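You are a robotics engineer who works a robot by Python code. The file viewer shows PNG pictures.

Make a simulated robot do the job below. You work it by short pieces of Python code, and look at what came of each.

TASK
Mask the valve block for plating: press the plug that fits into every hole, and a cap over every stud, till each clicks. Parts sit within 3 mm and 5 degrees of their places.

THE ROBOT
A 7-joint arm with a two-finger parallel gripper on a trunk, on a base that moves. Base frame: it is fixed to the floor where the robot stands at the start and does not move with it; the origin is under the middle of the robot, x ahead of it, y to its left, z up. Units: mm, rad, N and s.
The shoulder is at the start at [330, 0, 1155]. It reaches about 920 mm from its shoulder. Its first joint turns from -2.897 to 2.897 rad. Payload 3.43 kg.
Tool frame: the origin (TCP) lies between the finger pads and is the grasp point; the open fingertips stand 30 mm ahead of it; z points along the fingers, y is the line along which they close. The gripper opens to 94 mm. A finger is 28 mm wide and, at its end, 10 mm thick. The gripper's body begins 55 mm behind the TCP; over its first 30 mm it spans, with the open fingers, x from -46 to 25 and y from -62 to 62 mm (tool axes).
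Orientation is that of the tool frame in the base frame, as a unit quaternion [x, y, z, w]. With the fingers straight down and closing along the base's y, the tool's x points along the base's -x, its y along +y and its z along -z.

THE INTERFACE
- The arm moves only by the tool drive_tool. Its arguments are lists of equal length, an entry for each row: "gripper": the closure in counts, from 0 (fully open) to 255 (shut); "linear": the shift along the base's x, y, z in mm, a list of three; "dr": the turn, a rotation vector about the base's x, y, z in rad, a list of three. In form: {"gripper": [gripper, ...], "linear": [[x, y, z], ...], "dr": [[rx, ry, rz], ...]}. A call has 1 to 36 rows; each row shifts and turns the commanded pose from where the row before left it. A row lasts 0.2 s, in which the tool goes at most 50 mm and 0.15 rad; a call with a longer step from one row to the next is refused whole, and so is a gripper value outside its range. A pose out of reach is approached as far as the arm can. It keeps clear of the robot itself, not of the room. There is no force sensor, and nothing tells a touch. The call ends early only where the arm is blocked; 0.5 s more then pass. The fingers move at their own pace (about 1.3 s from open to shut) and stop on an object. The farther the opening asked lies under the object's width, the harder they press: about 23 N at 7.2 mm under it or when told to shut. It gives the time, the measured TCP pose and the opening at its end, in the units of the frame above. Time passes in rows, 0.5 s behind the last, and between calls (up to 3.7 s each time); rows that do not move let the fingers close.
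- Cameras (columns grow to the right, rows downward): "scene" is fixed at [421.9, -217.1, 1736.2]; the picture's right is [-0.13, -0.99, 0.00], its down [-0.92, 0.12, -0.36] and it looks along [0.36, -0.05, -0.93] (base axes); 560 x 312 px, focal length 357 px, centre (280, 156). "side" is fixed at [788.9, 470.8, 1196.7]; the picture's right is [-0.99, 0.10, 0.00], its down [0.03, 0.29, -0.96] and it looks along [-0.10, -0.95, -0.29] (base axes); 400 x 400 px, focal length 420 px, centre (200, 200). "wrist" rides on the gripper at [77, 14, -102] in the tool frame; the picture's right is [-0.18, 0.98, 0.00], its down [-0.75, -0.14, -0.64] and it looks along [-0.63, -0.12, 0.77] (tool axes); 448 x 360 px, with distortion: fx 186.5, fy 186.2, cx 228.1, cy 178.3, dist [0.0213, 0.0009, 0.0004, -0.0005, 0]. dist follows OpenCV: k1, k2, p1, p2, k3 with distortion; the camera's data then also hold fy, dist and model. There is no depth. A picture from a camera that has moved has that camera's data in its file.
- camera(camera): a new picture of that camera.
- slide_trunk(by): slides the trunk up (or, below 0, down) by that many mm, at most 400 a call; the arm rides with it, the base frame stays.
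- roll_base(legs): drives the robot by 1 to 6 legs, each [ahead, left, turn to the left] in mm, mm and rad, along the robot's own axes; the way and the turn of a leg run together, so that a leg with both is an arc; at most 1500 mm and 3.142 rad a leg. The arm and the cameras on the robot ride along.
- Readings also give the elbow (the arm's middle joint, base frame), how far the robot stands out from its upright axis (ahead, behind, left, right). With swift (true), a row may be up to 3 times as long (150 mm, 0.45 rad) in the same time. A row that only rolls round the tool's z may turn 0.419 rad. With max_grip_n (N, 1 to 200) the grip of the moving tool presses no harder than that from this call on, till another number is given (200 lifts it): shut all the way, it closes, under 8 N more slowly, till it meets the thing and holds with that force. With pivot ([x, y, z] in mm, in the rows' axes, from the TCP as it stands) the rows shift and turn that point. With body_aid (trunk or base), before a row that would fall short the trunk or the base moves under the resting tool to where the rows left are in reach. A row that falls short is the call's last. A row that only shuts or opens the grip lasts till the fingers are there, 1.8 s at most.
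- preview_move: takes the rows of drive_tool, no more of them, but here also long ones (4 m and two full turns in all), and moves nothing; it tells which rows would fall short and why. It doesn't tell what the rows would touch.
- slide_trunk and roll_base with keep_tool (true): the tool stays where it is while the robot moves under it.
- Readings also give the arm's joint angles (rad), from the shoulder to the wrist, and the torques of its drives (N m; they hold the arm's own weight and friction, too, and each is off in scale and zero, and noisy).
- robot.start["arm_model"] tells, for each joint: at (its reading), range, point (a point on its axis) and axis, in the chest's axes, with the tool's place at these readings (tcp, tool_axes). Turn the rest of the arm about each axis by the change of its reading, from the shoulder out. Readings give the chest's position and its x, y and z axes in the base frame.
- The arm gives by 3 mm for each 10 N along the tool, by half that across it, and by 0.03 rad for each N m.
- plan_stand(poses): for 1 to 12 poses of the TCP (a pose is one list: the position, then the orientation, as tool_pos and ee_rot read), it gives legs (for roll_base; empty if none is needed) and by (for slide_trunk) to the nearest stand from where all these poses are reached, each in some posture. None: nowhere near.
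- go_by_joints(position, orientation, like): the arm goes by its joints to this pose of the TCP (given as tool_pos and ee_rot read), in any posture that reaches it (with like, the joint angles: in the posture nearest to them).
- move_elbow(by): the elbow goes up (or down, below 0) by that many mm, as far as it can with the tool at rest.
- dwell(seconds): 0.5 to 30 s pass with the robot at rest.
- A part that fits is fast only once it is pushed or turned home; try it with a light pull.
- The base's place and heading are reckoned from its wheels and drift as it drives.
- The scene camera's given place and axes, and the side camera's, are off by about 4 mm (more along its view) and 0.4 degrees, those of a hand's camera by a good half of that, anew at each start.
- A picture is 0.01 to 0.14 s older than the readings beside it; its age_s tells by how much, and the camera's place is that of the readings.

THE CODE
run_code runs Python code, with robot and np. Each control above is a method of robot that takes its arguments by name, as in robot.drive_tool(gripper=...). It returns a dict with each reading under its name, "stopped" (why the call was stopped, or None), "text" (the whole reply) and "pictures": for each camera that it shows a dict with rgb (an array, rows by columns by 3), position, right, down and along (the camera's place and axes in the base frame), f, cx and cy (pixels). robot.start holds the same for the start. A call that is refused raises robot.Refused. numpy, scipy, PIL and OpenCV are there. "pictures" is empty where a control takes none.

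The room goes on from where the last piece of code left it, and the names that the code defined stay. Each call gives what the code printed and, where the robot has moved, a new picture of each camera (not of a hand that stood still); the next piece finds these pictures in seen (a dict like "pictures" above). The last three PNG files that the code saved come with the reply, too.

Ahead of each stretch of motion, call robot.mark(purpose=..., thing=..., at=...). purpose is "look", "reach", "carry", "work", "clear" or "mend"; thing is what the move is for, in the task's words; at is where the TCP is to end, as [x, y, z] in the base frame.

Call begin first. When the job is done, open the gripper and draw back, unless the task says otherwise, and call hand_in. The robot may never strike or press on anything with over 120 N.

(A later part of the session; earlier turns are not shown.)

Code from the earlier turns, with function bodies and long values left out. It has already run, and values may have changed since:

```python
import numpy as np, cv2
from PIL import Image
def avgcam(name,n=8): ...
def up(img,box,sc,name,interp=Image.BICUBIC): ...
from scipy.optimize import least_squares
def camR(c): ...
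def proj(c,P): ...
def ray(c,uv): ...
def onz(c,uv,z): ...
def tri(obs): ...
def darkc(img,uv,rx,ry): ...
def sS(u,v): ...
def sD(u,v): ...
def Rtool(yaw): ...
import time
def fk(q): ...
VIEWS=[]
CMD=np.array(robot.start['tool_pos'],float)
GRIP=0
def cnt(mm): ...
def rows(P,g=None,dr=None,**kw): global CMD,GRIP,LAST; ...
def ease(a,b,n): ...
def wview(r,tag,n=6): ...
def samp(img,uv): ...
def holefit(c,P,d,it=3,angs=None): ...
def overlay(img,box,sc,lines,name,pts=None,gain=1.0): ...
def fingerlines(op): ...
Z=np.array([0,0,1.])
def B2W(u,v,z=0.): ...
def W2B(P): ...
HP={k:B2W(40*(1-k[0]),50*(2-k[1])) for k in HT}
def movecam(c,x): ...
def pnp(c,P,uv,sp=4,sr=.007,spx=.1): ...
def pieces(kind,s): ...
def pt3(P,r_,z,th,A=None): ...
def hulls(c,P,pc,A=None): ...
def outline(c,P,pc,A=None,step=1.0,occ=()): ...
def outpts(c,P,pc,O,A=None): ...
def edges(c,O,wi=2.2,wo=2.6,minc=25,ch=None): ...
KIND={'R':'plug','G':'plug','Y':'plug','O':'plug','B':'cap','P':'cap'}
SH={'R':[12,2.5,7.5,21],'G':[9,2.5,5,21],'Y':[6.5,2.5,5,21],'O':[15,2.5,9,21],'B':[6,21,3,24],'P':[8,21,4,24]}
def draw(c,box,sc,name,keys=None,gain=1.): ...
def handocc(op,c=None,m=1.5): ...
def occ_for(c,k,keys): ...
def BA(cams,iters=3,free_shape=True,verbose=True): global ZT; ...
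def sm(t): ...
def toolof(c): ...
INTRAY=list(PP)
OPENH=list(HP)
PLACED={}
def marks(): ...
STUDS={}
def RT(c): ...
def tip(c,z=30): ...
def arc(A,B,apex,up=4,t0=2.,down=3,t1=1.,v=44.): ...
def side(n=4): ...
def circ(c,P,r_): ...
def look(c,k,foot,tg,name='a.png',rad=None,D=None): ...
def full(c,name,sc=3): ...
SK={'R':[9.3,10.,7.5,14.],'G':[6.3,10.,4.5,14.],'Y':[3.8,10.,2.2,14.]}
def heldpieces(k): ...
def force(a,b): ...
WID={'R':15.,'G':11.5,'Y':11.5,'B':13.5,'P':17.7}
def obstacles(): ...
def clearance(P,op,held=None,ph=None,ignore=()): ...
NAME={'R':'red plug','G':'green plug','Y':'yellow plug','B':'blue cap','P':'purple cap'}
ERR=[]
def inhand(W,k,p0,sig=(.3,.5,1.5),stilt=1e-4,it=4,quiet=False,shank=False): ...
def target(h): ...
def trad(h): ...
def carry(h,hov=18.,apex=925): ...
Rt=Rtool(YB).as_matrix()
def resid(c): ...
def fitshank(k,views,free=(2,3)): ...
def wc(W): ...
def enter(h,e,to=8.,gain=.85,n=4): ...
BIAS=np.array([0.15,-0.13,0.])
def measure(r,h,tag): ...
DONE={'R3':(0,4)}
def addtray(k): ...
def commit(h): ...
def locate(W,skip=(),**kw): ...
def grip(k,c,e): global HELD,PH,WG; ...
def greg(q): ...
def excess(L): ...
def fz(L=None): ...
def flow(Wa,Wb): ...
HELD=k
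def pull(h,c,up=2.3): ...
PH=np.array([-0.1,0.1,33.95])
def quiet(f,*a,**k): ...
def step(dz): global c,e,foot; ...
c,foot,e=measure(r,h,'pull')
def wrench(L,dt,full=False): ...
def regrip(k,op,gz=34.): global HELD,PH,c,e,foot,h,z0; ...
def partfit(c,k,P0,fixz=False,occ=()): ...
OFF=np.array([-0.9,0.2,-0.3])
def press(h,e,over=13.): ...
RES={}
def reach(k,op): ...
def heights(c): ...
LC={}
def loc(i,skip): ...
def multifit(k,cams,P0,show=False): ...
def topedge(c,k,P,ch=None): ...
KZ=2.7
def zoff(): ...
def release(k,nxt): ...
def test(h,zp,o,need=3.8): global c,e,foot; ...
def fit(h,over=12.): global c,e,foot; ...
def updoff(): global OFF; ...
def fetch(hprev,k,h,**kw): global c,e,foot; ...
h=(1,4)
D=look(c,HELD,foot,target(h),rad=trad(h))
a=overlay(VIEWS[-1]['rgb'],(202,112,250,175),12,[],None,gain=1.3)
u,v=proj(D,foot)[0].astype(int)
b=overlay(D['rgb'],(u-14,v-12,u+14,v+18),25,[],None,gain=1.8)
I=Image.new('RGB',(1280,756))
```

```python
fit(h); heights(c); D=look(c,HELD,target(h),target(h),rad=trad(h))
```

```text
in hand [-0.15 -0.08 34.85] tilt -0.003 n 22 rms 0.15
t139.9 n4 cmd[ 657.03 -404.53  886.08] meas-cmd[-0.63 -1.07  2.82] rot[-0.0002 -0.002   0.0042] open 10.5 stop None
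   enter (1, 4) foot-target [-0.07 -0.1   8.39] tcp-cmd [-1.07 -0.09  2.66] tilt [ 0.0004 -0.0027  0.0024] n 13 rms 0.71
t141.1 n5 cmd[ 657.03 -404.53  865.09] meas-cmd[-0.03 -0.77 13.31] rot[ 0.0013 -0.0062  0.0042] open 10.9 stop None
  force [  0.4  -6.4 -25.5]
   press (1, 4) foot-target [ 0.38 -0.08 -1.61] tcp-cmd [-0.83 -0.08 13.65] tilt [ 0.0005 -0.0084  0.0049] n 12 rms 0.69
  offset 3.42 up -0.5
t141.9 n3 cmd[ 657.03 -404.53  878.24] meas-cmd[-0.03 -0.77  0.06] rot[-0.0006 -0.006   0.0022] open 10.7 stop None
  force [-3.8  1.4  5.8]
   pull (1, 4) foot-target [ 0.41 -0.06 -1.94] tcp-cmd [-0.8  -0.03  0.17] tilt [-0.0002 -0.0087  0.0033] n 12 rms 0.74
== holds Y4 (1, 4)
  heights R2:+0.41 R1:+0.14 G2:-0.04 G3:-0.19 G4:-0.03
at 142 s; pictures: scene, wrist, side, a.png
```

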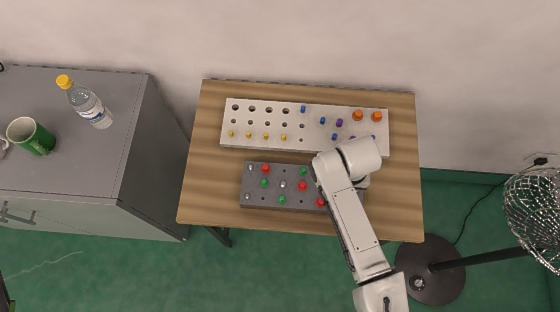

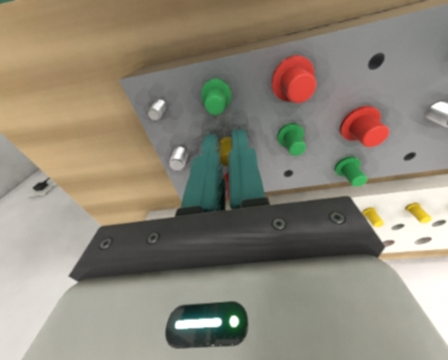

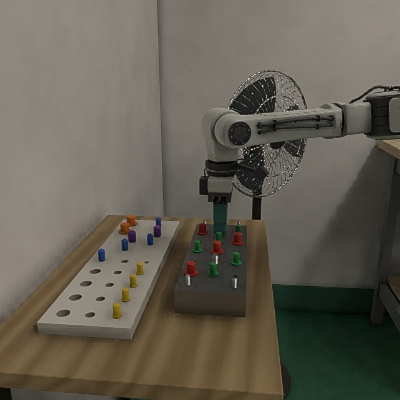

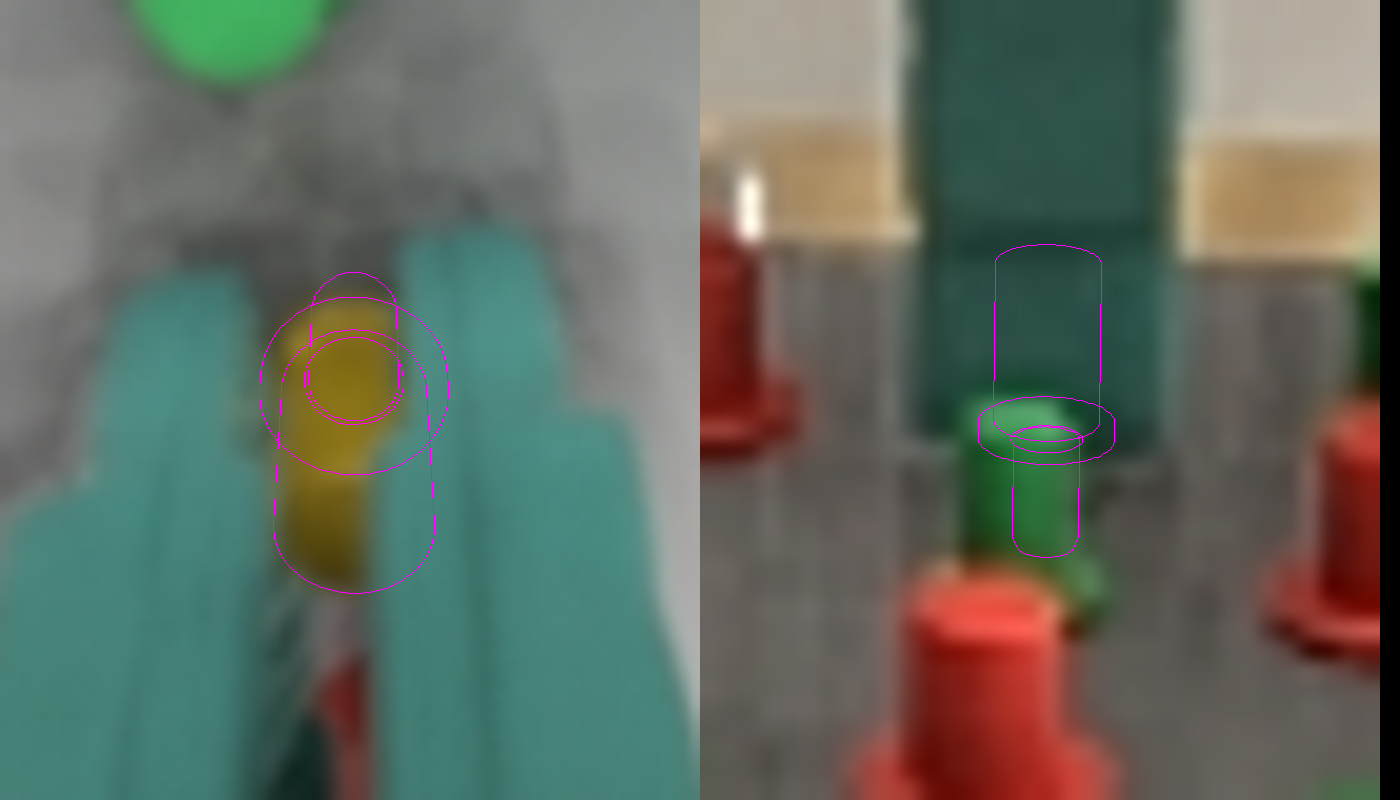

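```python
def test(h,zp,o,need=3.8):
    global c,foot,e
    up=float(np.clip(1.5-o,-2,3.)); d=c['tcp'][2]+up-CMD[2]; print('  offset',round(o,2),'up',round(up,2))
    r=rows([CMD+[0,0,d*.4],CMD+[0,0,d*.8],CMD+[0,0,d]]); print('  force',fz().round(1)); c,foot,e=measure(r,h,'pull')
    for i in range(4):
        if e[2]-zp>0.4: print('== LOOSE'); return False
        if fz()[2]>need: break
        r=rows([CMD+[0,0,float(np.clip((need+.5-fz()[2])/KZ*.8,.3,1.2))]]); print('  force',fz().round(1)); c,foot,e=measure(r,h,'pull')
    ok=e[2]-zp<0.4 and fz()[2]>need; print('== holds' if ok else '== NOT OK',HELD,h); RES[HELD]=(h,round(fz()[2],1),round(e[2]-zp,2)); return ok
def fit(h,over=12.):
    global c,foot,e
    if HELD[0] in SK: inhand(VIEWS[-1],HELD,PH,sig=(1,.3,.05),stilt=.05,shank=True)
    assert np.hypot(e[0],e[1])<4
    c,foot,e=enter(h,e); o1=zoff()
    assert e[2]<10.3 or fz()[2]>-4,'did not enter'
    c,foot,e=press(h,e,over+max(PH[2]-34.,0)*.7); zp=e[2]; o2=zoff()
    assert -4.5<zp<.6,'not flush'
    assert test(h,zp,max(o1,(o1+o2)/2)-.25),'came loose'
hp=h
for k,h in[('Y3',(0,3)),('Y2',(2,2))]:
    fetch(hp,k,h); heights(c); fit(h); hp=h
heights(c)
```

```text
t142.8 n2 cmd[ 657.03 -404.53  875.54] meas-cmd[-2.03 -0.97  1.96] rot[0.0002 0.002  0.0022] open 26.7 stop None
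clear ((np.float64(5.6), 'Y4'), np.float64(1.1))
t145.9 n13 cmd[ 832.69 -278.81  853.94] meas-cmd[-0.69  1.61  1.06] rot[0.0002 0.002  0.0022] open 26.7 stop None
  atY3: tcp(B)[144.71  60.09   9.86] -cmd[-1.3   0.27  1.41] tilt[ 0.0006 -0.0025  0.0028] corr[-0.9 -0.2 -1.1][ 0.0015 -0.0035  0.0008] n14 rms0.55
  grip err (u,v,z) [-0.3   0.13  0.36]
t146.8 n1 cmd[ 832.69 -278.81  853.94] meas-cmd[-0.49  1.41  0.56] rot[0.0002 0.002  0.0022] open 10.8 stop None
  gripY3: tcp(B)[144.93  60.02   9.38] -cmd[-1.1   0.16  0.93] tilt[ 0.0008 -0.002   0.0026] corr[-0.8 -0.1 -1. ][ 0.0015 -0.0032  0.0007] n14 rms0.58
  before [-0.3  -0.13 35.06] after [-0.1  -0.06 34.58]
  in hand [-0.3  -0.09 34.46] tilt -0.0 n 26 rms 0.2
clear ((np.float64(19.6), 'G3'), np.float64(5.0))
t149.3 n10 cmd[ 706.51 -364.03  896.96] meas-cmd[-2.01 -0.67  0.24] rot[0.0002 0.002  0.0022] open 10.8 stop None
   hover (0, 3) foot-target [-1.4  -0.22 18.02] tcp-cmd [-2.37 -0.14  1.02] tilt [-0.0011 -0.0031  0.0018] n 18 rms 0.77
  heights R3:+0.18 R2:+0.60 R1:+0.25 R0:-0.04 G2:-0.37 G3:-0.16 G4:-0.36 Y4:+0.77
  in hand [-0.55 -0.12 34.46] tilt -0.023 n 22 rms 0.16
t150.4 n4 cmd[ 707.7  -363.85  886.94] meas-cmd[-0.3  -0.15  3.06] rot[0.0024 0.0038 0.0022] open 10.8 stop None
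   enter (0, 3) foot-target [ 0.2  -0.18  8.85] tcp-cmd [-1.86 -0.37  1.87] tilt [ 0.0014 -0.      0.002 ] n 18 rms 0.72
t151.7 n5 cmd[ 707.7  -363.85  865.77] meas-cmd[-1.9   1.05 12.93] rot[-0.0042 -0.0016  0.0002] open 10.6 stop None
  force [  4.3  -1.4 -25.5]
   press (0, 3) foot-target [ 0.16 -0.13 -0.83] tcp-cmd [-2.02 -0.25 13.37] tilt [-0.0006 -0.0038  0.002 ] n 16 rms 0.75
  offset 2.3 up -0.8
t152.6 n3 cmd[ 707.7  -363.85  878.33] meas-cmd[-1.9   0.95  0.37] rot[-0.0022 -0.0018  0.0002] open 10.7 stop None
  force [0.3 1.1 2.3]
   pull (0, 3) foot-target [ 0.25 -0.13 -1.17] tcp-cmd [-1.94 -0.27  0.47] tilt [-0.0002 -0.0038  0.0016] n 16 rms 0.73
t152.9 n1 cmd[ 707.7  -363.85  878.93] meas-cmd[-1.9   0.95 -0.23] rot[-0.0022 -0.0018  0.0002] open 10.7 stop None
  force [0.9 0.7 1.7]
   pull (0, 3) foot-target [ 0.25 -0.13 -1.17] tcp-cmd [-1.91 -0.27 -0.14] tilt [-0.0001 -0.0032  0.0015] n 16 rms 0.72
t153.2 n1 cmd[ 707.7  -363.85  879.71] meas-cmd[-1.9   0.95 -1.01] rot[-0.002   0.0002  0.0002] open 10.7 stop None
  force [-0.1  0.6  5.8]
   pull (0, 3) foot-target [ 0.25 -0.13 -1.17] tcp-cmd [-1.91 -0.27 -0.92] tilt [ 0.0001 -0.0032  0.0014] n 16 rms 0.75
== holds Y3 (0, 3)
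t154.1 n2 cmd[ 707.7  -363.85  877.  ] meas-cmd[-1.   -0.95  2.4 ] rot[-0.0022 -0.0018  0.0002] open 26.7 stop None
clear ((np.float64(5.1), 'Y3'), np.float64(2.2))
t156.9 n12 cmd[ 843.55 -229.99  854.27] meas-cmd[-1.15 -0.01  2.23] rot[-0.002   0.0002  0.0002] open 26.7 stop None
  atY2: tcp(B)[145.29 109.85  10.66] -cmd[-1.09 -0.04  1.89] tilt[-0.0004 -0.0022  0.0017] corr[-1.2  0.8  0.8][ 0.0011 -0.0032  0.001 ] n12 rms0.42
  grip err (u,v,z) [ 0.27 -0.15  1.16]
t157.8 n1 cmd[ 843.55 -229.99  854.27] meas-cmd[-1.65 -1.21  1.03] rot[-0.002   0.0002  0.0002] open 10.8 stop None
  gripY2: tcp(B)[144.66 109.42  10.06] -cmd[-1.8  -0.32  1.29] tilt[-0.0003 -0.0023  0.0018] corr[-0.8 -0.4 -0.8][ 0.0032 -0.0029 -0.0005] n12 rms0.44
  before [ 0.27  0.15 35.86] after [-0.36  0.57 35.26]
  in hand [-0.78 -0.09 35.12] tilt -0.0 n 27 rms 0.28
clear ((np.float64(8.1), 'R1'), np.float64(5.0))
t160.7 n13 cmd[ 638.73 -298.    897.71] meas-cmd[-1.13  0.    1.29] rot[-0.002   0.0002  0.0002] open 10.8 stop None
   hover (2, 2) foot-target [-0.16 -0.12 19.6 ] tcp-cmd [-1.41 -0.21  2.51] tilt [-0.0009 -0.0022  0.0021] n 10 rms 0.55
  heights R2:+0.30 R0:-0.26 G0:+0.59 G1:-0.21 G4:-0.14 Y4:+0.38
  in hand [-0.71 -0.13 35.12] tilt -0.0 n 23 rms 0.15
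t161.9 n4 cmd[ 638.86 -297.9   886.11] meas-cmd[-0.96 -0.5   3.59] rot[-0.002   0.0002  0.0002] open 10.8 stop None
   enter (2, 2) foot-target [0.03 0.23 7.82] tcp-cmd [-1.34  0.04  2.33] tilt [-0.001  -0.0015  0.0014] n 10 rms 0.6
t163.2 n5 cmd[ 638.86 -297.9   865.51] meas-cmd[ 0.44 -1.5  13.19] rot[-0.0044 -0.0036  0.0042] open 11.0 stop None
  force [  3.6  -3.  -26.3]
   press (2, 2) foot-target [ 0.5  -0.15 -2.25] tcp-cmd [-1.03 -0.3  12.86] tilt [-0.0021 -0.0063  0.003 ] n 8 rms 0.67
  offset 2.38 up -0.88
t164.1 n3 cmd[ 638.86 -297.9   877.48] meas-cmd[-0.66 -1.2   3.22] rot[-0.002   0.0002  0.0022] open 10.8 stop None
  force [-0.6 -0.   1.3]
   pull (2, 2) foot-target [ 0.65 -0.31 -1.58] tcp-cmd [-0.77 -0.49  1.55] tilt [-0.001  -0.003   0.0015] n 9 rms 0.62
== LOOSE
Traceback (most recent call last):
  File "code51", line 22, in <module>
    fetch(hp,k,h); heights(c); fit(h); hp=h
                               ~~~^^^
  File "code51", line 19, in fit
    assert test(h,zp,max(o1,(o1+o2)/2)-.25),'came loose'
           ~~~~^^^^^^^^^^^^^^^^^^^^^^^^^^^^
AssertionError: came loose
at 164 s; pictures: scene, wrist, side
```

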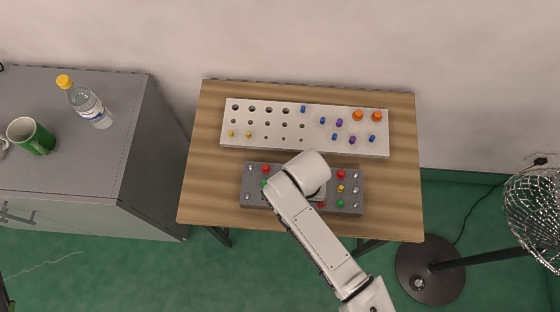

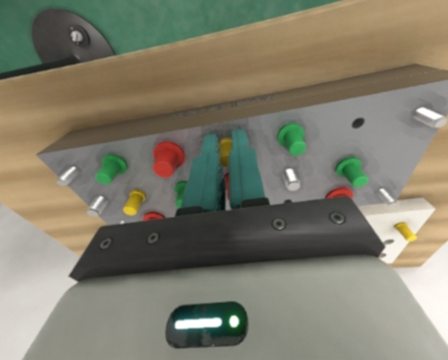

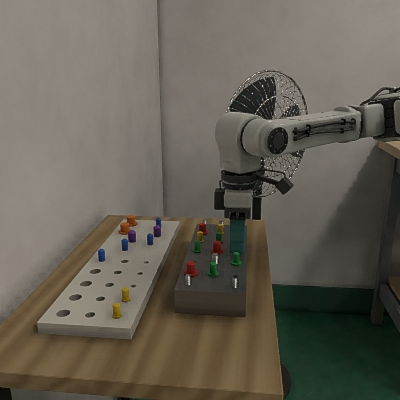

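```python
def redo(h,zseat,over=12.):
    """zseat: foot reading with the part on its seat"""
    global c,foot,e,PH
    robot.mark(purpose='mend',thing=NAME[HELD[0]],at=(target(h)-Rt@PH).round(1).tolist())
    PH=PH+[0,0,zseat]
    r=rows([CMD+[0,0,1.5]]); print('  force',fz().round(1)); c,foot,e=measure(r,h,'pull')
    if e[2]<1.5: print('did not follow'); return False
    P,_=ease(CMD,CMD+[0,0,CLEAR[HELD[0]]-e[2]],3); r=rows(P); c,foot,e=measure(r,h,'hover')
    x,m=inhand(VIEWS[-1],HELD,PH,sig=(1,.1,.05),stilt=.03,shank=True)
    if abs(x[0]-PH[0])>.3: PH[0]=x[0]-.2*np.sign(x[0]-PH[0]); foot=c['tcp']+RT(c)@PH-BIAS; e=foot-target(h); print(PH,e)
    return True
CLEAR=dict(R=17,G=17,Y=17,B=22,P=22)
if redo(h,-2.45): fit(h)
```

```text
t164.5 n1 cmd[ 638.86 -297.9   878.98] meas-cmd[ 0.14 -1.3   2.72] rot[-0.0022 -0.0018  0.0022] open 10.8 stop None
  force [-2.5  0.4  2.2]
   pull (2, 2) foot-target [ 0.29 -0.18  2.95] tcp-cmd [-1.09 -0.38  2.14] tilt [-0.0005 -0.0022  0.0016] n 10 rms 0.64
t165.4 n3 cmd[ 638.86 -297.9   893.03] meas-cmd[ 0.14 -1.6   3.97] rot[-0.002   0.0002  0.0022] open 10.8 stop None
   hover (2, 2) foot-target [ 0.41 -0.23 16.78] tcp-cmd [-0.93 -0.41  1.92] tilt [-0.0012 -0.001   0.0012] n 10 rms 0.6
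  in hand [-0.39 -0.11 32.67] tilt -0.004 n 22 rms 0.27
[-0.58677844 -0.08945073 32.66876644] [ 0.22632636 -0.19282426 16.78230105]
  in hand [-0.39 -0.21 32.67] tilt -0.006 n 22 rms 0.24
t166.5 n4 cmd[ 638.67 -297.74  884.25] meas-cmd[ 0.33 -0.36  2.85] rot[-0.0022 -0.0018  0.0022] open 10.8 stop None
   enter (2, 2) foot-target [ 0.11 -0.18  9.5 ] tcp-cmd [-0.9  -0.6   3.42] tilt [-0.     -0.0024  0.0019] n 10 rms 0.63
t167.6 n5 cmd[ 638.67 -297.74  862.75] meas-cmd[ 0.63 -1.06 14.55] rot[-0.0024 -0.0038  0.0042] open 10.8 stop None
  force [  1.6  -3.1 -33.3]
   press (2, 2) foot-target [ 0.33 -0.13 -0.22] tcp-cmd [-0.69 -0.51 15.2 ] tilt [-0.0013 -0.0027  0.0026] n 8 rms 0.67
  offset 2.73 up -1.23
t168.5 n3 cmd[ 638.67 -297.74  876.71] meas-cmd[ 0.63 -1.06  0.59] rot[-0.0002 -0.002   0.0022] open 10.8 stop None
  force [-1.7  1.3  2.7]
   pull (2, 2) foot-target [ 0.29 -0.1  -0.21] tcp-cmd [-0.68 -0.53  1.24] tilt [ 0.0002 -0.0013  0.0019] n 8 rms 0.64
t168.8 n1 cmd[ 638.67 -297.74  877.2 ] meas-cmd[ 0.63 -0.96  0.1 ] rot[-0.0044 -0.0035  0.0002] open 10.8 stop None
  force [-3.4  3.4  2.9]
   pull (2, 2) foot-target [ 0.32 -0.09 -0.2 ] tcp-cmd [-0.68 -0.52  0.76] tilt [ 0.0003 -0.0018  0.0007] n 8 rms 0.67
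t169.1 n1 cmd[ 638.67 -297.74  877.61] meas-cmd[ 0.63 -1.06 -0.31] rot[-0.0024 -0.0038  0.0002] open 10.8 stop None
  force [-4.2  3.9  6.6]
   pull (2, 2) foot-target [ 0.33 -0.09 -0.22] tcp-cmd [-0.69 -0.49  0.34] tilt [-0.0005 -0.0029  0.0013] n 8 rms 0.64
== holds Y2 (2, 2)
at 169 s; pictures: scene, wrist, side
```

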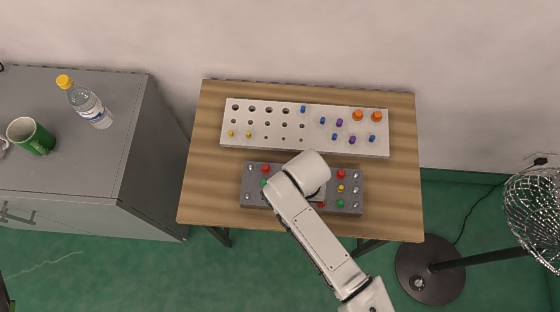

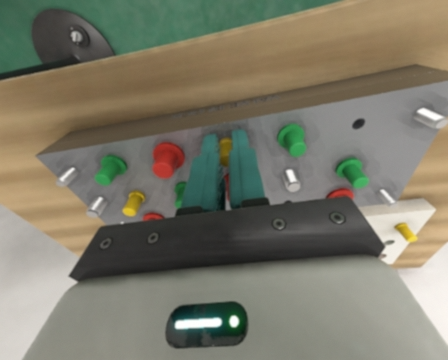

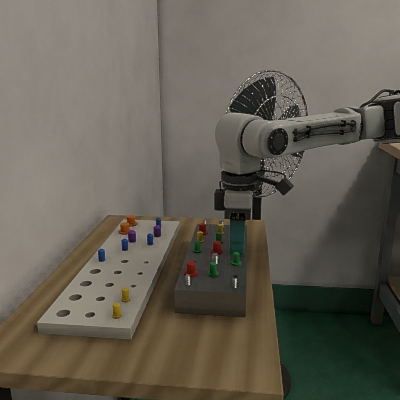

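```python
def test(h,zp,o):
    global c,foot,e
    need=lambda:min(6.,3.6+.4*np.hypot(*fz()[:2]))
    up=float(np.clip(1.6-o,-2,3.)); d=c['tcp'][2]+up-CMD[2]; print('  offset',round(o,2),'up',round(up,2))
    r=rows([CMD+[0,0,d*.4],CMD+[0,0,d*.8],CMD+[0,0,d]]); print('  force',fz().round(1)); c,foot,e=measure(r,h,'pull')
    for i in range(5):
        if e[2]-zp>0.4: print('== LOOSE'); return False
        if fz()[2]>need(): break
        r=rows([CMD+[0,0,float(np.clip((need()+.5-fz()[2])/KZ*.8,.3,1.1))]]); print('  force',fz().round(1)); c,foot,e=measure(r,h,'pull')
    ok=e[2]-zp<0.4 and fz()[2]>need(); print('== holds' if ok else '== NOT OK',HELD,h); RES[HELD]=(h,fz().round(1).tolist(),round(e[2]-zp,2)); return ok
def fit(h,over=11.):
    global c,foot,e,ZP
    if HELD[0] in SK: inhand(VIEWS[-1],HELD,PH,sig=(1,.3,.05),stilt=.05,shank=True)
    assert np.hypot(e[0],e[1])<4
    c,foot,e=enter(h,e); o1=zoff()
    assert e[2]<10.3 or fz()[2]>-4,'did not enter'
    c,foot,e=press(h,e,over+max(PH[2]-34.,0)*.7); ZP=zp=e[2]; o2=zoff()
    assert -4.5<zp<.6,'not flush'
    assert test(h,zp,max(o1,(o1+o2)/2)-.25),'came loose'
fetch((2,2),'Y1',(0,1)); h=(0,1); heights(c); fit(h); heights(c)
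```

```text
t170.0 n2 cmd[ 638.67 -297.74  874.61] meas-cmd[-1.17  0.24  1.19] rot[-0.0024 -0.0038  0.0002] open 26.8 stop None
clear ((np.float64(5.3), 'Y2'), np.float64(0.4))
t173.1 n14 cmd[ 854.02 -180.91  853.76] meas-cmd[-0.72 -1.89  1.44] rot[-0.002   0.0002  0.0002] open 26.8 stop None
  atY1: tcp(B)[145.44 159.02   9.52] -cmd[-1.01 -1.08  1.26] tilt[-0.0005 -0.0011  0.0004] corr[ 1.   0.3 -0.1][ 0.0007 -0.0014 -0.0003] n10 rms0.45
  grip err (u,v,z) [ 0.38 -0.98  0.02]
t173.9 n1 cmd[ 854.02 -180.91  853.76] meas-cmd[-0.62 -1.99  1.14] rot[-0.002   0.0002  0.0002] open 10.6 stop None
  gripY1: tcp(B)[145.46 158.94   8.92] -cmd[-1.01 -1.17  0.66] tilt[ 0.     -0.0018  0.0008] corr[ 0.8  0.2 -0.4][ 0.001  -0.0019  0.0001] n10 rms0.47
  before [ 0.38  0.98 34.72] after [ 0.42  1.05 34.12]
  in hand [ 0.08 -0.1  34.04] tilt -0.0 n 26 rms 0.29
clear ((np.float64(18.8), 'R0'), np.float64(5.0))
t176.2 n10 cmd[ 727.95 -265.85  896.71] meas-cmd[-1.05 -1.65  1.89] rot[-0.002   0.0002  0.0002] open 10.6 stop None
   hover (0, 1) foot-target [-0.57 -0.14 18.86] tcp-cmd [-1.52 -0.57  1.69] tilt [-0.0013 -0.0047  0.0012] n 18 rms 0.76
  heights R3:-0.15 R2:+0.08 R1:+0.22 R0:-0.04 G0:+0.98 G1:+1.39 G2:-0.31 G3:-0.47 Y4:+0.19 Y3:+0.29 Y2:+0.59
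  in hand [ 0.39 -0.11 34.04] tilt -0.016 n 18 rms 0.12
t177.3 n4 cmd[ 728.43 -265.73  885.85] meas-cmd[-0.13  0.43  2.25] rot[-0.0022 -0.0018  0.0002] open 10.6 stop None
   enter (0, 1) foot-target [0.03 0.06 8.5 ] tcp-cmd [-1.48 -0.41  2.19] tilt [-0.0035 -0.0068  0.0013] n 15 rms 0.73
t178.4 n5 cmd[ 728.43 -265.73  866.32] meas-cmd[-0.73  0.43 13.18] rot[-0.0042 -0.0016  0.0002] open 10.7 stop None
  force [  1.2   1.5 -26. ]
   press (0, 1) foot-target [ 0.26 -0.25 -0.52] tcp-cmd [-1.18 -0.66 12.7 ] tilt [-0.0051 -0.005   0.0012] n 14 rms 0.66
  offset 2.37 up -0.77
t179.3 n3 cmd[ 728.43 -265.73  878.25] meas-cmd[-0.73  0.43  1.05] rot[-0.0064 -0.0033  0.0002] open 10.8 stop None
  force [-3.3  2.1  2.1]
   pull (0, 1) foot-target [ 0.34 -0.27 -0.78] tcp-cmd [-1.24 -0.69  0.51] tilt [-0.0052 -0.0089  0.0011] n 14 rms 0.68
t179.7 n1 cmd[ 728.43 -265.73  879.31] meas-cmd[-0.73  0.43 -0.01] rot[-0.0064 -0.0033  0.0002] open 10.8 stop None
  force [-4.2  4.3  5.7]
   pull (0, 1) foot-target [ 0.34 -0.27 -0.77] tcp-cmd [-1.23 -0.71 -0.54] tilt [-0.0043 -0.0088  0.0012] n 14 rms 0.68
t180.0 n1 cmd[ 728.43 -265.73  879.61] meas-cmd[-0.73  0.43 -0.31] rot[-0.0064 -0.0033  0.0002] open 10.8 stop None
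  force [-3.5  3.7  4.2]
   pull (0, 1) foot-target [ 0.34 -0.26 -0.77] tcp-cmd [-1.24 -0.69 -0.84] tilt [-0.0048 -0.0088  0.0009] n 14 rms 0.68
t180.3 n1 cmd[ 728.43 -265.73  880.18] meas-cmd[-0.73  0.43 -0.88] rot[-0.0042 -0.0016  0.0002] open 10.8 stop None
  force [0.3 1.6 3.1]
   pull (0, 1) foot-target [ 0.33 -0.26 -0.77] tcp-cmd [-1.24 -0.69 -1.41] tilt [-0.0048 -0.0088  0.0009] n 14 rms 0.69
t180.6 n1 cmd[ 728.43 -265.73  880.67] meas-cmd[-0.73  0.43 -1.37] rot[-0.0042 -0.0016  0.0002] open 10.8 stop None
  force [-0.9  3.9  8.1]
   pull (0, 1) foot-target [ 0.33 -0.26 -0.78] tcp-cmd [-1.2  -0.72 -1.91] tilt [-0.0039 -0.0076  0.001 ] n 14 rms 0.69
== holds Y1 (0, 1)
  heights R3:+0.06 R2:+0.13 R1:+0.36 R0:-0.29 G0:+0.74 G1:+1.27 G2:-0.16 G3:-0.15 Y4:+0.13 Y3:+0.18 Y2:+0.34
at 181 s; pictures: scene, wrist, side
```

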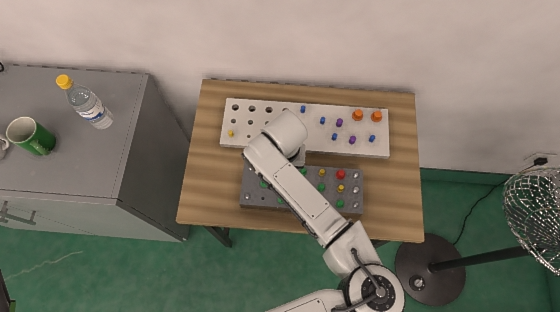

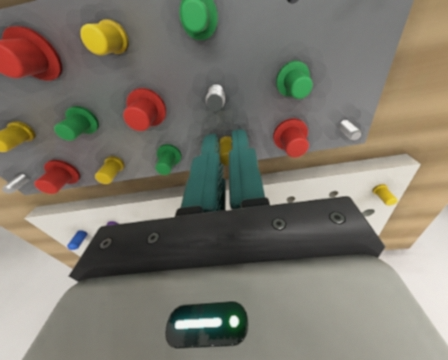

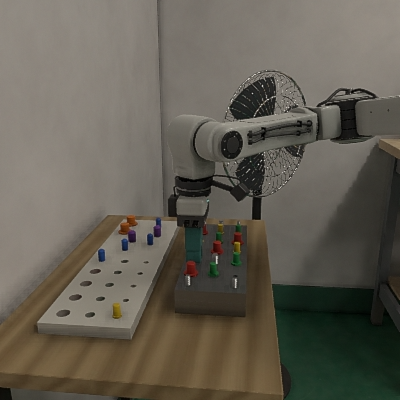

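```python
fetch((0,1),'Y0',(2,0)); h=(2,0); heights(c); fit(h); heights(c)
```

```text
t181.5 n2 cmd[ 728.43 -265.73  877.11] meas-cmd[-0.33  0.73  1.99] rot[-0.0042 -0.0016  0.0002] open 26.7 stop None
clear ((np.float64(5.3), 'Y1'), np.float64(2.4))
t184.4 n12 cmd[ 864.48 -131.73  854.22] meas-cmd[-0.18 -0.27  1.18] rot[-0.004   0.0004  0.0002] open 26.7 stop None
  atY0: tcp(B)[145.76 210.25  10.02] -cmd[-0.34 -0.26  1.31] tilt[-0.0037 -0.0037 -0.0007] corr[-0.1  0.4  0.8][-0.0002 -0.0025  0.0005] n9 rms0.49
  grip err (u,v,z) [0.81 0.16 0.53]
t185.3 n1 cmd[ 864.48 -131.73  854.22] meas-cmd[-0.08 -0.47  1.68] rot[-0.004   0.0004  0.0002] open 10.8 stop None
  gripY0: tcp(B)[145.73 209.7   10.19] -cmd[-0.49 -0.79  1.47] tilt[-0.0038 -0.0038 -0.0009] corr[ 0.  -0.2  0.3][-0.     -0.0024  0.0005] n9 rms0.45
  before [ 0.81 -0.16 35.22] after [ 0.79  0.4  35.39]
  in hand [ 0.35 -0.04 35.41] tilt -0.0 n 27 rms 0.34
clear ((np.float64(8.5), 'G0'), np.float64(5.0))
t188.2 n13 cmd[ 660.47 -200.36  897.94] meas-cmd[-0.57 -2.54  0.36] rot[-0.004   0.0004  0.0002] open 10.8 stop None
   hover (2, 0) foot-target [ 0.39 -0.96 17.16] tcp-cmd [-0.42 -1.1   0.13] tilt [-0.0047 -0.0034 -0.0008] n 10 rms 0.61
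  heights R2:+0.09 R1:-0.04 G1:-0.10 G3:-0.28 G4:-0.16 Y4:+0.36 Y2:+0.76
  in hand [ 0.39 -0.11 35.41] tilt -0.022 n 23 rms 0.18
t189.3 n4 cmd[ 660.13 -199.54  888.78] meas-cmd[-0.03 -1.56  1.92] rot[-0.0042 -0.0016  0.0002] open 10.8 stop None
   enter (2, 0) foot-target [ 0.1  -0.21  9.54] tcp-cmd [-0.41 -1.16  1.67] tilt [-0.0048 -0.0044 -0.0019] n 10 rms 0.58
t190.6 n5 cmd[ 660.13 -199.54  867.25] meas-cmd[ 0.27 -0.56 13.85] rot[-0.0075 -0.0133  0.0002] open 10.8 stop None
  force [ -2.2   2.6 -25. ]
   press (2, 0) foot-target [ 0.51 -0.62 -2.23] tcp-cmd [-0.24 -1.4  11.42] tilt [-0.0096 -0.0111 -0.0015] n 8 rms 0.6
  offset 1.45 up 0.15
t191.4 n3 cmd[ 660.13 -199.54  878.82] meas-cmd[ 0.27 -0.56  2.28] rot[-0.0053 -0.0115 -0.0018] open 10.7 stop None
  force [-3.3  3.7  3.7]
   pull (2, 0) foot-target [ 0.45 -0.56 -2.34] tcp-cmd [-0.27 -1.4  -0.25] tilt [-0.0079 -0.0103 -0.0024] n 8 rms 0.57
t191.8 n1 cmd[ 660.13 -199.54  879.52] meas-cmd[ 0.27 -0.56  1.58] rot[-0.0028 -0.0077 -0.0018] open 10.7 stop None
  force [-4.4  3.8  6.8]
   pull (2, 0) foot-target [ 0.47 -0.58 -2.36] tcp-cmd [-0.25 -1.42 -0.97] tilt [-0.008  -0.01   -0.0027] n 8 rms 0.58
== holds Y0 (2, 0)
  heights R2:+0.12 R1:-0.08 G1:-0.07 G3:-0.28 G4:-0.28 Y4:+0.38 Y2:+0.38
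at 192 s; pictures: scene, wrist, side
```

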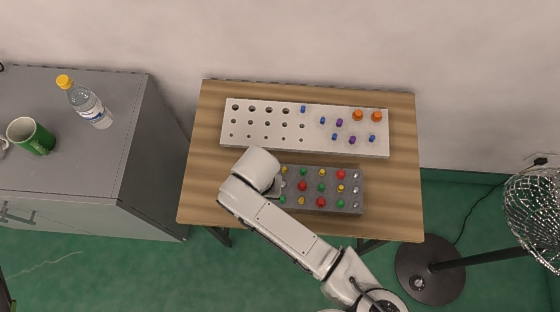

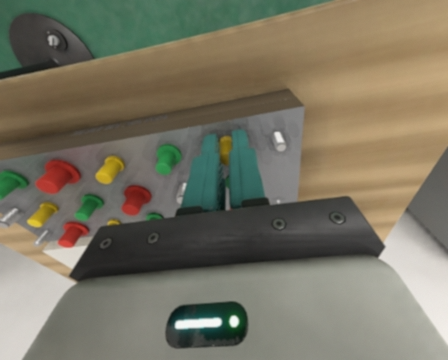

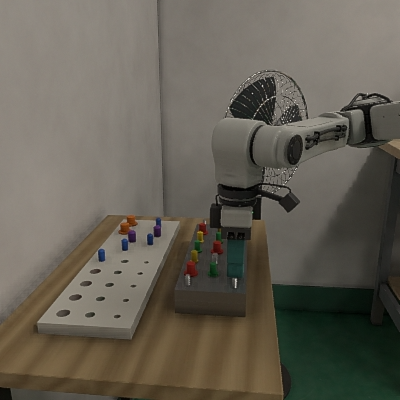

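```python
kp=commit((2,0)); op=release(kp,'G0'); updoff(); regrip('G0',op,35.)
o=zoff(); print('offset',o)
step(c['tcp'][2]+1.0-o-CMD[2])
for i in range(6):
    if e[2]>1.5 or fz()[2]>6.5: break
    step(.6)
```

```text
t192.7 n2 cmd[ 660.13 -199.54  876.46] meas-cmd[-0.53 -0.96  2.34] rot[ 0.002  -0.0002 -0.0018] open 26.8 stop None
((np.float64(3.3), 'G0'), np.float64(1.6))
t194.6 n8 cmd[ 699.03 -208.69  879.87] meas-cmd[-0.83 -2.31  1.93] rot[ 0.004  -0.0004 -0.0018] open 26.8 stop None
  atG0b: tcp(B)[ 0.31 99.78 36.63] -cmd[-0.4  -0.53  2.26] tilt[ 0.0037 -0.0019 -0.002 ] corr[-0.8  0.7  0.5][ 0.0008 -0.0002  0.0007] n11 rms0.71
[ 0.32 -0.15  1.63]
t195.4 n1 cmd[ 699.03 -208.69  879.87] meas-cmd[-0.63 -2.01  1.63] rot[-0.004   0.0004 -0.0018] open 10.8 stop None
  gripG0b: tcp(B)[ 0.32 99.81 36.08] -cmd[-0.38 -0.51  1.71] tilt[-0.0047 -0.0013 -0.0023] corr[-0.2 -0.2 -0.1][ 0.0014 -0.0016  0.0002] n11 rms0.69
[ 0.23  0.25 36.08] [-0.6  0.   0.4]
offset 1.858359344901364
cmd -0.86 foot [-0.12  0.11  0.21] F [-2.4  0.1  1.4] ex [ 0.9  0.1 -0.2  0.8  0.2 -0.4  0. ]
cmd -0.26 foot [-0.21  0.15  0.44] F [-3.   0.3  2. ] ex [ 0.5  0.2 -0.1  0.8  0.3 -0.6 -0. ]
cmd 0.34 foot [-0.09  0.09  1.86] F [-1.4 -0.5  1.1] ex [ 0.   0.6 -0.  -0.2  0.2 -0.3 -0. ]
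at 197 s; pictures: scene, wrist, side
```

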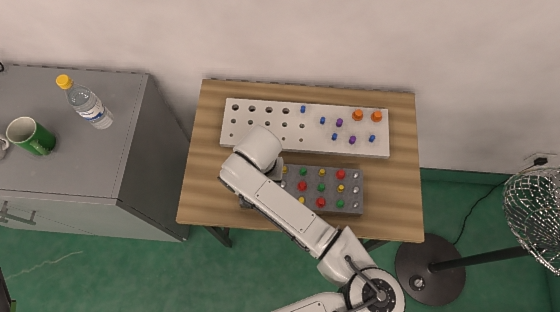

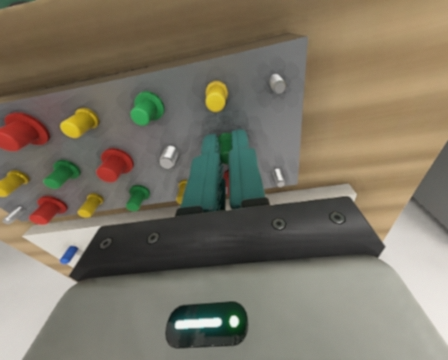

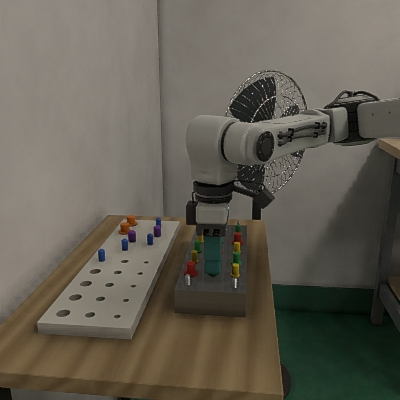

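```python
robot.mark(purpose='mend',thing='green plug',at=(target(h)-Rt@PH).round(1).tolist())
PH=PH+[0,-.2,-0.9]
P,_=ease(CMD,CMD+[0,0,17-0.9-e[2]],3); r=rows(P); c,foot,e=measure(r,h,'hover')
x,m=inhand(VIEWS[-1],HELD,PH,sig=(1,.1,.05),stilt=.03,shank=True)
c,foot,e=enter(h,e); o1=zoff()
assert e[2]<10.3 or fz()[2]>-4
c,foot,e=press(h,e,12.); zp=e[2]; o2=zoff(); print(o1,o2)
d=c['tcp'][2]+0.8-max(o1,(o1+o2)/2)-CMD[2]
r=rows([CMD+[0,0,d*.4],CMD+[0,0,d*.8],CMD+[0,0,d]]); print('  force',fz().round(1)); c,foot,e=measure(r,h,'pull')
for i in range(6):
    if e[2]-zp>.4 or fz()[2]>4.3: break
    step(.4)
print('rise',e[2]-zp); heights(c)
```

```text
t197.6 n3 cmd[ 699.03 -208.69  896.16] meas-cmd[-0.93 -1.61  3.54] rot[-0.004   0.0004  0.0002] open 10.8 stop None
   hover (1, 0) foot-target [ 0.    0.35 17.77] tcp-cmd [-0.31  0.04  2.29] tilt [-0.0051 -0.0006 -0.0024] n 12 rms 0.71
  in hand [ 0.36  0.08 35.18] tilt -0.003 n 25 rms 0.28
t198.6 n4 cmd[ 699.03 -208.99  886.39] meas-cmd[-0.03 -1.01  2.71] rot[-0.004   0.0004  0.0002] open 10.8 stop None
   enter (1, 0) foot-target [-0.   -0.16  8.33] tcp-cmd [-0.36 -0.2   2.62] tilt [-0.0044 -0.0018 -0.0026] n 11 rms 0.73
t199.9 n5 cmd[ 699.03 -208.99  866.06] meas-cmd[ 0.87 -0.51 12.14] rot[-0.0044 -0.0035 -0.0018] open 10.8 stop None
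  force [  0.9  -1.1 -25.6]
   press (1, 0) foot-target [ 0.39  0.01 -1.98] tcp-cmd [-0.12  0.04 12.63] tilt [-0.0064 -0.006  -0.001 ] n 11 rms 0.69
2.321070439816202 3.1323683064802523
t200.7 n3 cmd[ 699.03 -208.99  876.77] meas-cmd[ 0.87 -0.51  1.43] rot[-0.0044 -0.0035 -0.0038] open 10.6 stop None
  force [-2.6  0.3 -0.2]
   pull (1, 0) foot-target [ 0.42 -0.03 -2.15] tcp-cmd [-0.11 -0.05  1.76] tilt [-0.005  -0.0069 -0.0019] n 11 rms 0.68
cmd -4.41 foot [ 0.43 -0.03 -2.13] F [-4.4 -1.8  3.1] ex [ 2.   1.1 -0.1  0.3  0.2 -1.  -0.1]
cmd -4.01 foot [ 0.41 -0.02 -2.13] F [-3.5  0.2  2.1] ex [ 0.3  0.4 -0.3  0.8  0.3 -0.8  0.1]
cmd -3.61 foot [ 0.43 -0.02 -2.15] F [-4.   0.   1.8] ex [ 0.7  0.5 -0.5  0.8  0.5 -0.7  0. ]
cmd -3.21 foot [ 0.42 -0.02 -2.12] F [-4.9  0.8  6.3] ex [ 0.7  1.4  0.8  1.5  0.4 -0.7  0. ]
rise -0.1380478979323243
  heights R3:+0.02 R2:-0.06 R1:+0.01 G1:-0.20 G2:-0.16 G3:-0.13 Y3:+0.10 Y2:+0.40 Y0:+0.18
at 202 s; pictures: scene, wrist, side
```

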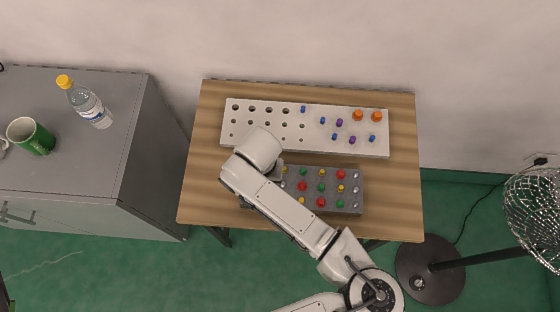

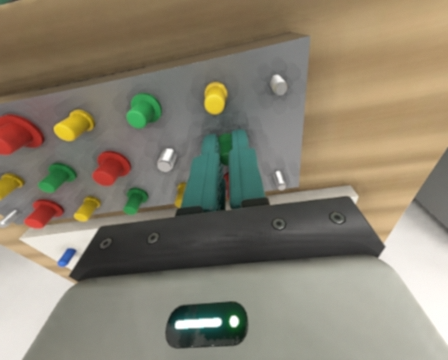

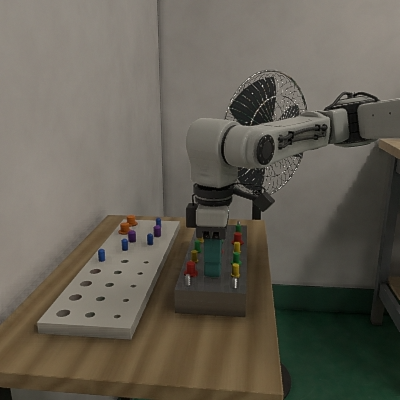

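```python
RES['G0']=((1,0),fz().round(1).tolist(),round(e[2]-zp,2))
tags=[W['tag'] for W in VIEWS]
def lastidx(pref): return max(i for i,t in enumerate(tags) if t.startswith(pref))
# index of the last view in which each plug was in the hand
LASTIN={k:max(i for i,t in enumerate(tags) if t.endswith(str(hh)) or (k=='R3' and t.endswith('04')) or t=='grip'+k+'b') for k,hh in DONE.items()}
def loc_at(i):
    """camera pose of an old view, from the landmarks as they stood then"""
    global PLACED,OPENH,INTRAY
    if i in LC: return LC[i]
    sv=(PLACED,OPENH,INTRAY)
    FIRST={k:min(j for j,t in enumerate(tags) if t=='grip'+k) for k in DONE}
    PLACED={k:P for k,P in sv[0].items() if LASTIN[k]<i}
    OPENH=[hh for k,hh in DONE.items() if FIRST[k]>i and hh in HP]+['t'+k for k in DONE if FIRST[k]<i-2 and 't'+k in HP]+[hh for hh in sv[1] if not isinstance(hh,str)]
    INTRAY=list(sv[2])+[k for k in DONE if FIRST[k]>i+1]
    try: LC[i]=locate(VIEWS[i],quiet=True)
    finally: PLACED,OPENH,INTRAY=sv
    return LC[i]
def zmeas(cc,k,P,part):
    pc=pieces(KIND[k[0]],SH[k[0]])
    if (P-cc['position'])@cc['along']<30: return None
    u=proj(cc,P+[0,0,10])[0]
    if not(15<u[0]<433 and 15<u[1]<215): return None
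    oc=handocc(cc['opening'])+[hh for j,Q,p in marks() if j!=k and (Q-cc['position'])@cc['along']>30 for hh,_ in hulls(cc,Q,p)]
    oc+=[hh for j,(Q,s) in STUDS.items() if np.linalg.norm(Q-P)>5 and (Q-cc['position'])@cc['along']>30 for hh,_ in hulls(cc,Q,pieces('stud',s))]
    oc+=[np.array([[190,120],[265,120],[265,215],[190,215]],np.float32)]
    O=outline(cc,P,pc,step=.7,occ=oc)
    if len(O)<30: return None
    z=0
    for it in range(3):
        Q=P+[0,0,z]; p=outpts(cc,Q,pc,O); O2=O.copy(); O2[:,6:8]=p
        m,ok=edges(cc,O2); g=((outpts(cc,Q+Z,pc,O)-p)*O[:,8:10]).sum(1); d=((m-p)*O[:,8:10]).sum(1)
        top=ok&(g>.35); bot=ok&(g<-.25); sid=ok&(np.abs(g)<.15)
        if top.sum()<6 or sid.sum()<6: return None
        b=np.median(d[sid]); zt=z+np.median((d[top]-b)/g[top]); z=zt
    return z,np.mean(g[top])
def survey(keys,i0=0):
    for k in keys:
        out=[]
        for i in range(max(LASTIN[k]+1,i0),len(VIEWS)):
            if tags[i][:5] in('hover','enter') or tags[i].endswith('b') :
                r_=zmeas(loc_at(i),k,PLACED[k],0)
                if r_: out.append(r_)
        if out:
            a=np.array(out); print(k,DONE[k],'n',len(a),'z',np.average(a[:,0],weights=a[:,1]**2).round(2),'sd',a[:,0].std().round(2),a[-8:,0].round(1))
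        else: print(k,'none')
t=time.time(); survey([k for k in PLACED if k!='G0'],lastidx('gripG3'))
LASTIN_=LASTIN['G0']; a=[zmeas(loc_at(i),'G0',PLACED['G0'],0) for i in range(lastidx('gripG2'),lastidx('gripY0')) if tags[i][:5] in('hover','enter')]; print('loose G0',np.round([x[0] for x in a if x],2)); print(time.time()-t)
```

```text
R3 (0, 4) n 9 z 0.25 sd 0.19 [ 0.  -0.1  0.2  0.4  0.3  0.3  0.4  0.3]
R2 (2, 3) n 19 z 0.15 sd 0.3 [0.2 0.1 0.2 0.2 0.3 0.3 0.1 0.2]
R1 (1, 2) n 16 z 0.12 sd 0.12 [-0.   0.   0.   0.   0.1  0.1  0.1  0.1]
R0 (0, 0) n 9 z 0.19 sd 0.2 [ 0.4  0.2 -0.2  0.3  0.  -0.   0.2 -0.1]
G1 (2, 1) n 14 z 0.05 sd 0.1 [-0.1 -0.2 -0.   0.1  0.1  0.1 -0.   0.1]
G2 (0, 2) n 14 z 0.03 sd 0.24 [-0.1 -0.2 -0.3 -0.4 -0.   0.1  0.1  0.1]
G3 (1, 3) n 14 z -0.0 sd 0.36 [-0.  -0.   0.1 -0.1  0.3  0.3  0.2  0.2]
G4 (2, 4) n 10 z 0.09 sd 0.27 [-0.1  0.1  0.2  0.1  0.2  0.1  0.2  0.3]
Y4 (1, 4) n 12 z 0.39 sd 0.11 [0.6 0.4 0.2 0.3 0.5 0.5 0.4 0.5]
Y3 (0, 3) n 6 z 0.3 sd 0.05 [0.3 0.3 0.3 0.3 0.4 0.3]
Y2 (2, 2) n 8 z 0.31 sd 0.06 [0.3 0.2 0.3 0.4 0.4 0.3 0.3 0.3]
Y1 none
Y0 (2, 0) n 4 z -0.41 sd 0.05 [-0.4 -0.4 -0.5 -0.4]
loose G0 [0.88 0.77 1.19 1.25 0.98 1.09 1.02 1.09 0.64 0.54]
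80.37105751037598
at 202 s; pictures: none, as the robot has not moved
```

```python
def studfit(nm,idx):
    P0,s0=STUDS[nm]; x=np.r_[P0[:2],s0]
    for it in range(3):
        obs=[]; P=np.r_[x[:2],P0[2]]; pc=pieces('stud',x[2:])
        for i in idx:
            cc=LC[i]
            if (P-cc['position'])@cc['along']<30 or np.linalg.norm(P-cc['position'])>215: continue
            u=proj(cc,P+[0,0,9])[0]
            if not(15<u[0]<433 and 15<u[1]<215): continue
            oc=handocc(cc['opening'])+[hh for j,Q,p in marks() if (Q-cc['position'])@cc['along']>30 and np.linalg.norm(Q-P)<70 for hh,_ in hulls(cc,Q,p)]+[np.array([[190,120],[265,120],[265,215],[190,215]],np.float32)]
            O=outline(cc,P,pc,step=1.5,occ=oc)
            if len(O)<10: continue
            m,ok=edges(cc,O,1.8,2.2,minc=35)
            if ok.sum()>8: obs.append((cc,O[ok],m[ok]))
        f=least_squares(lambda x:np.concatenate([((outpts(cc,np.r_[x[:2],P0[2]],pieces('stud',x[2:]),O)-m)*O[:,8:10]).sum(1)/.3 for cc,O,m in obs]+[(x-np.r_[P0[:2],s0])/2]),x,loss='soft_l1'); x=f.x
    print(nm,W2B(np.r_[x[:2],P0[2]])[:2].round(2),'r,h',x[2:].round(2),'views',len(obs),'rms',np.sqrt(np.mean(f.fun**2)).round(2))
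idx=[i for i in LC if isinstance(i,int)]
for nm in STUDS: studfit(nm,idx)
ims=[]
for nm,tg in[('s00','hover(0, 1)'),('s20','hover(2, 0)'),('s11','hover(0, 1)'),('s15','hover(1, 4)'),('s25','hover(1, 4)'),('s05','hover(0, 3)')]:
    cc=LC[lastidx(tg)]; P,s=STUDS[nm]; u,v=proj(cc,P+[0,0,9])[0].astype(int)
    ims.append(overlay(cc['rgb'],(u-20,v-20,u+20,v+20),11,[np.vstack([a,a[:1]]) for a,_ in hulls(cc,P,pieces('stud',s))]+[circ(cc,P+[0,0,s[1]],s[0])],None))
I=Image.new('RGB',(1320,880))
for i,a in enumerate(ims): I.paste(a,(440*(i%3),440*(i//3)))
I.save('a.png')
```

```text
s00 [ 39.71 139.49] r,h [ 3.79 17.37] views 6 rms 1.05
s20 [-40.1  139.98] r,h [ 3.76 16.85] views 10 rms 1.33
s11 [ 0.05 50.  ] r,h [ 5.81 16.52] views 16 rms 1.24
s05 [  40.21 -139.95] r,h [ 3.59 16.93] views 2 rms 0.62
s15 [   0.17 -140.01] r,h [ 5.75 16.6 ] views 6 rms 1.0
s25 [ -39.98 -139.81] r,h [ 3.79 16.84] views 8 rms 0.93
at 202 s; pictures: a.png
```

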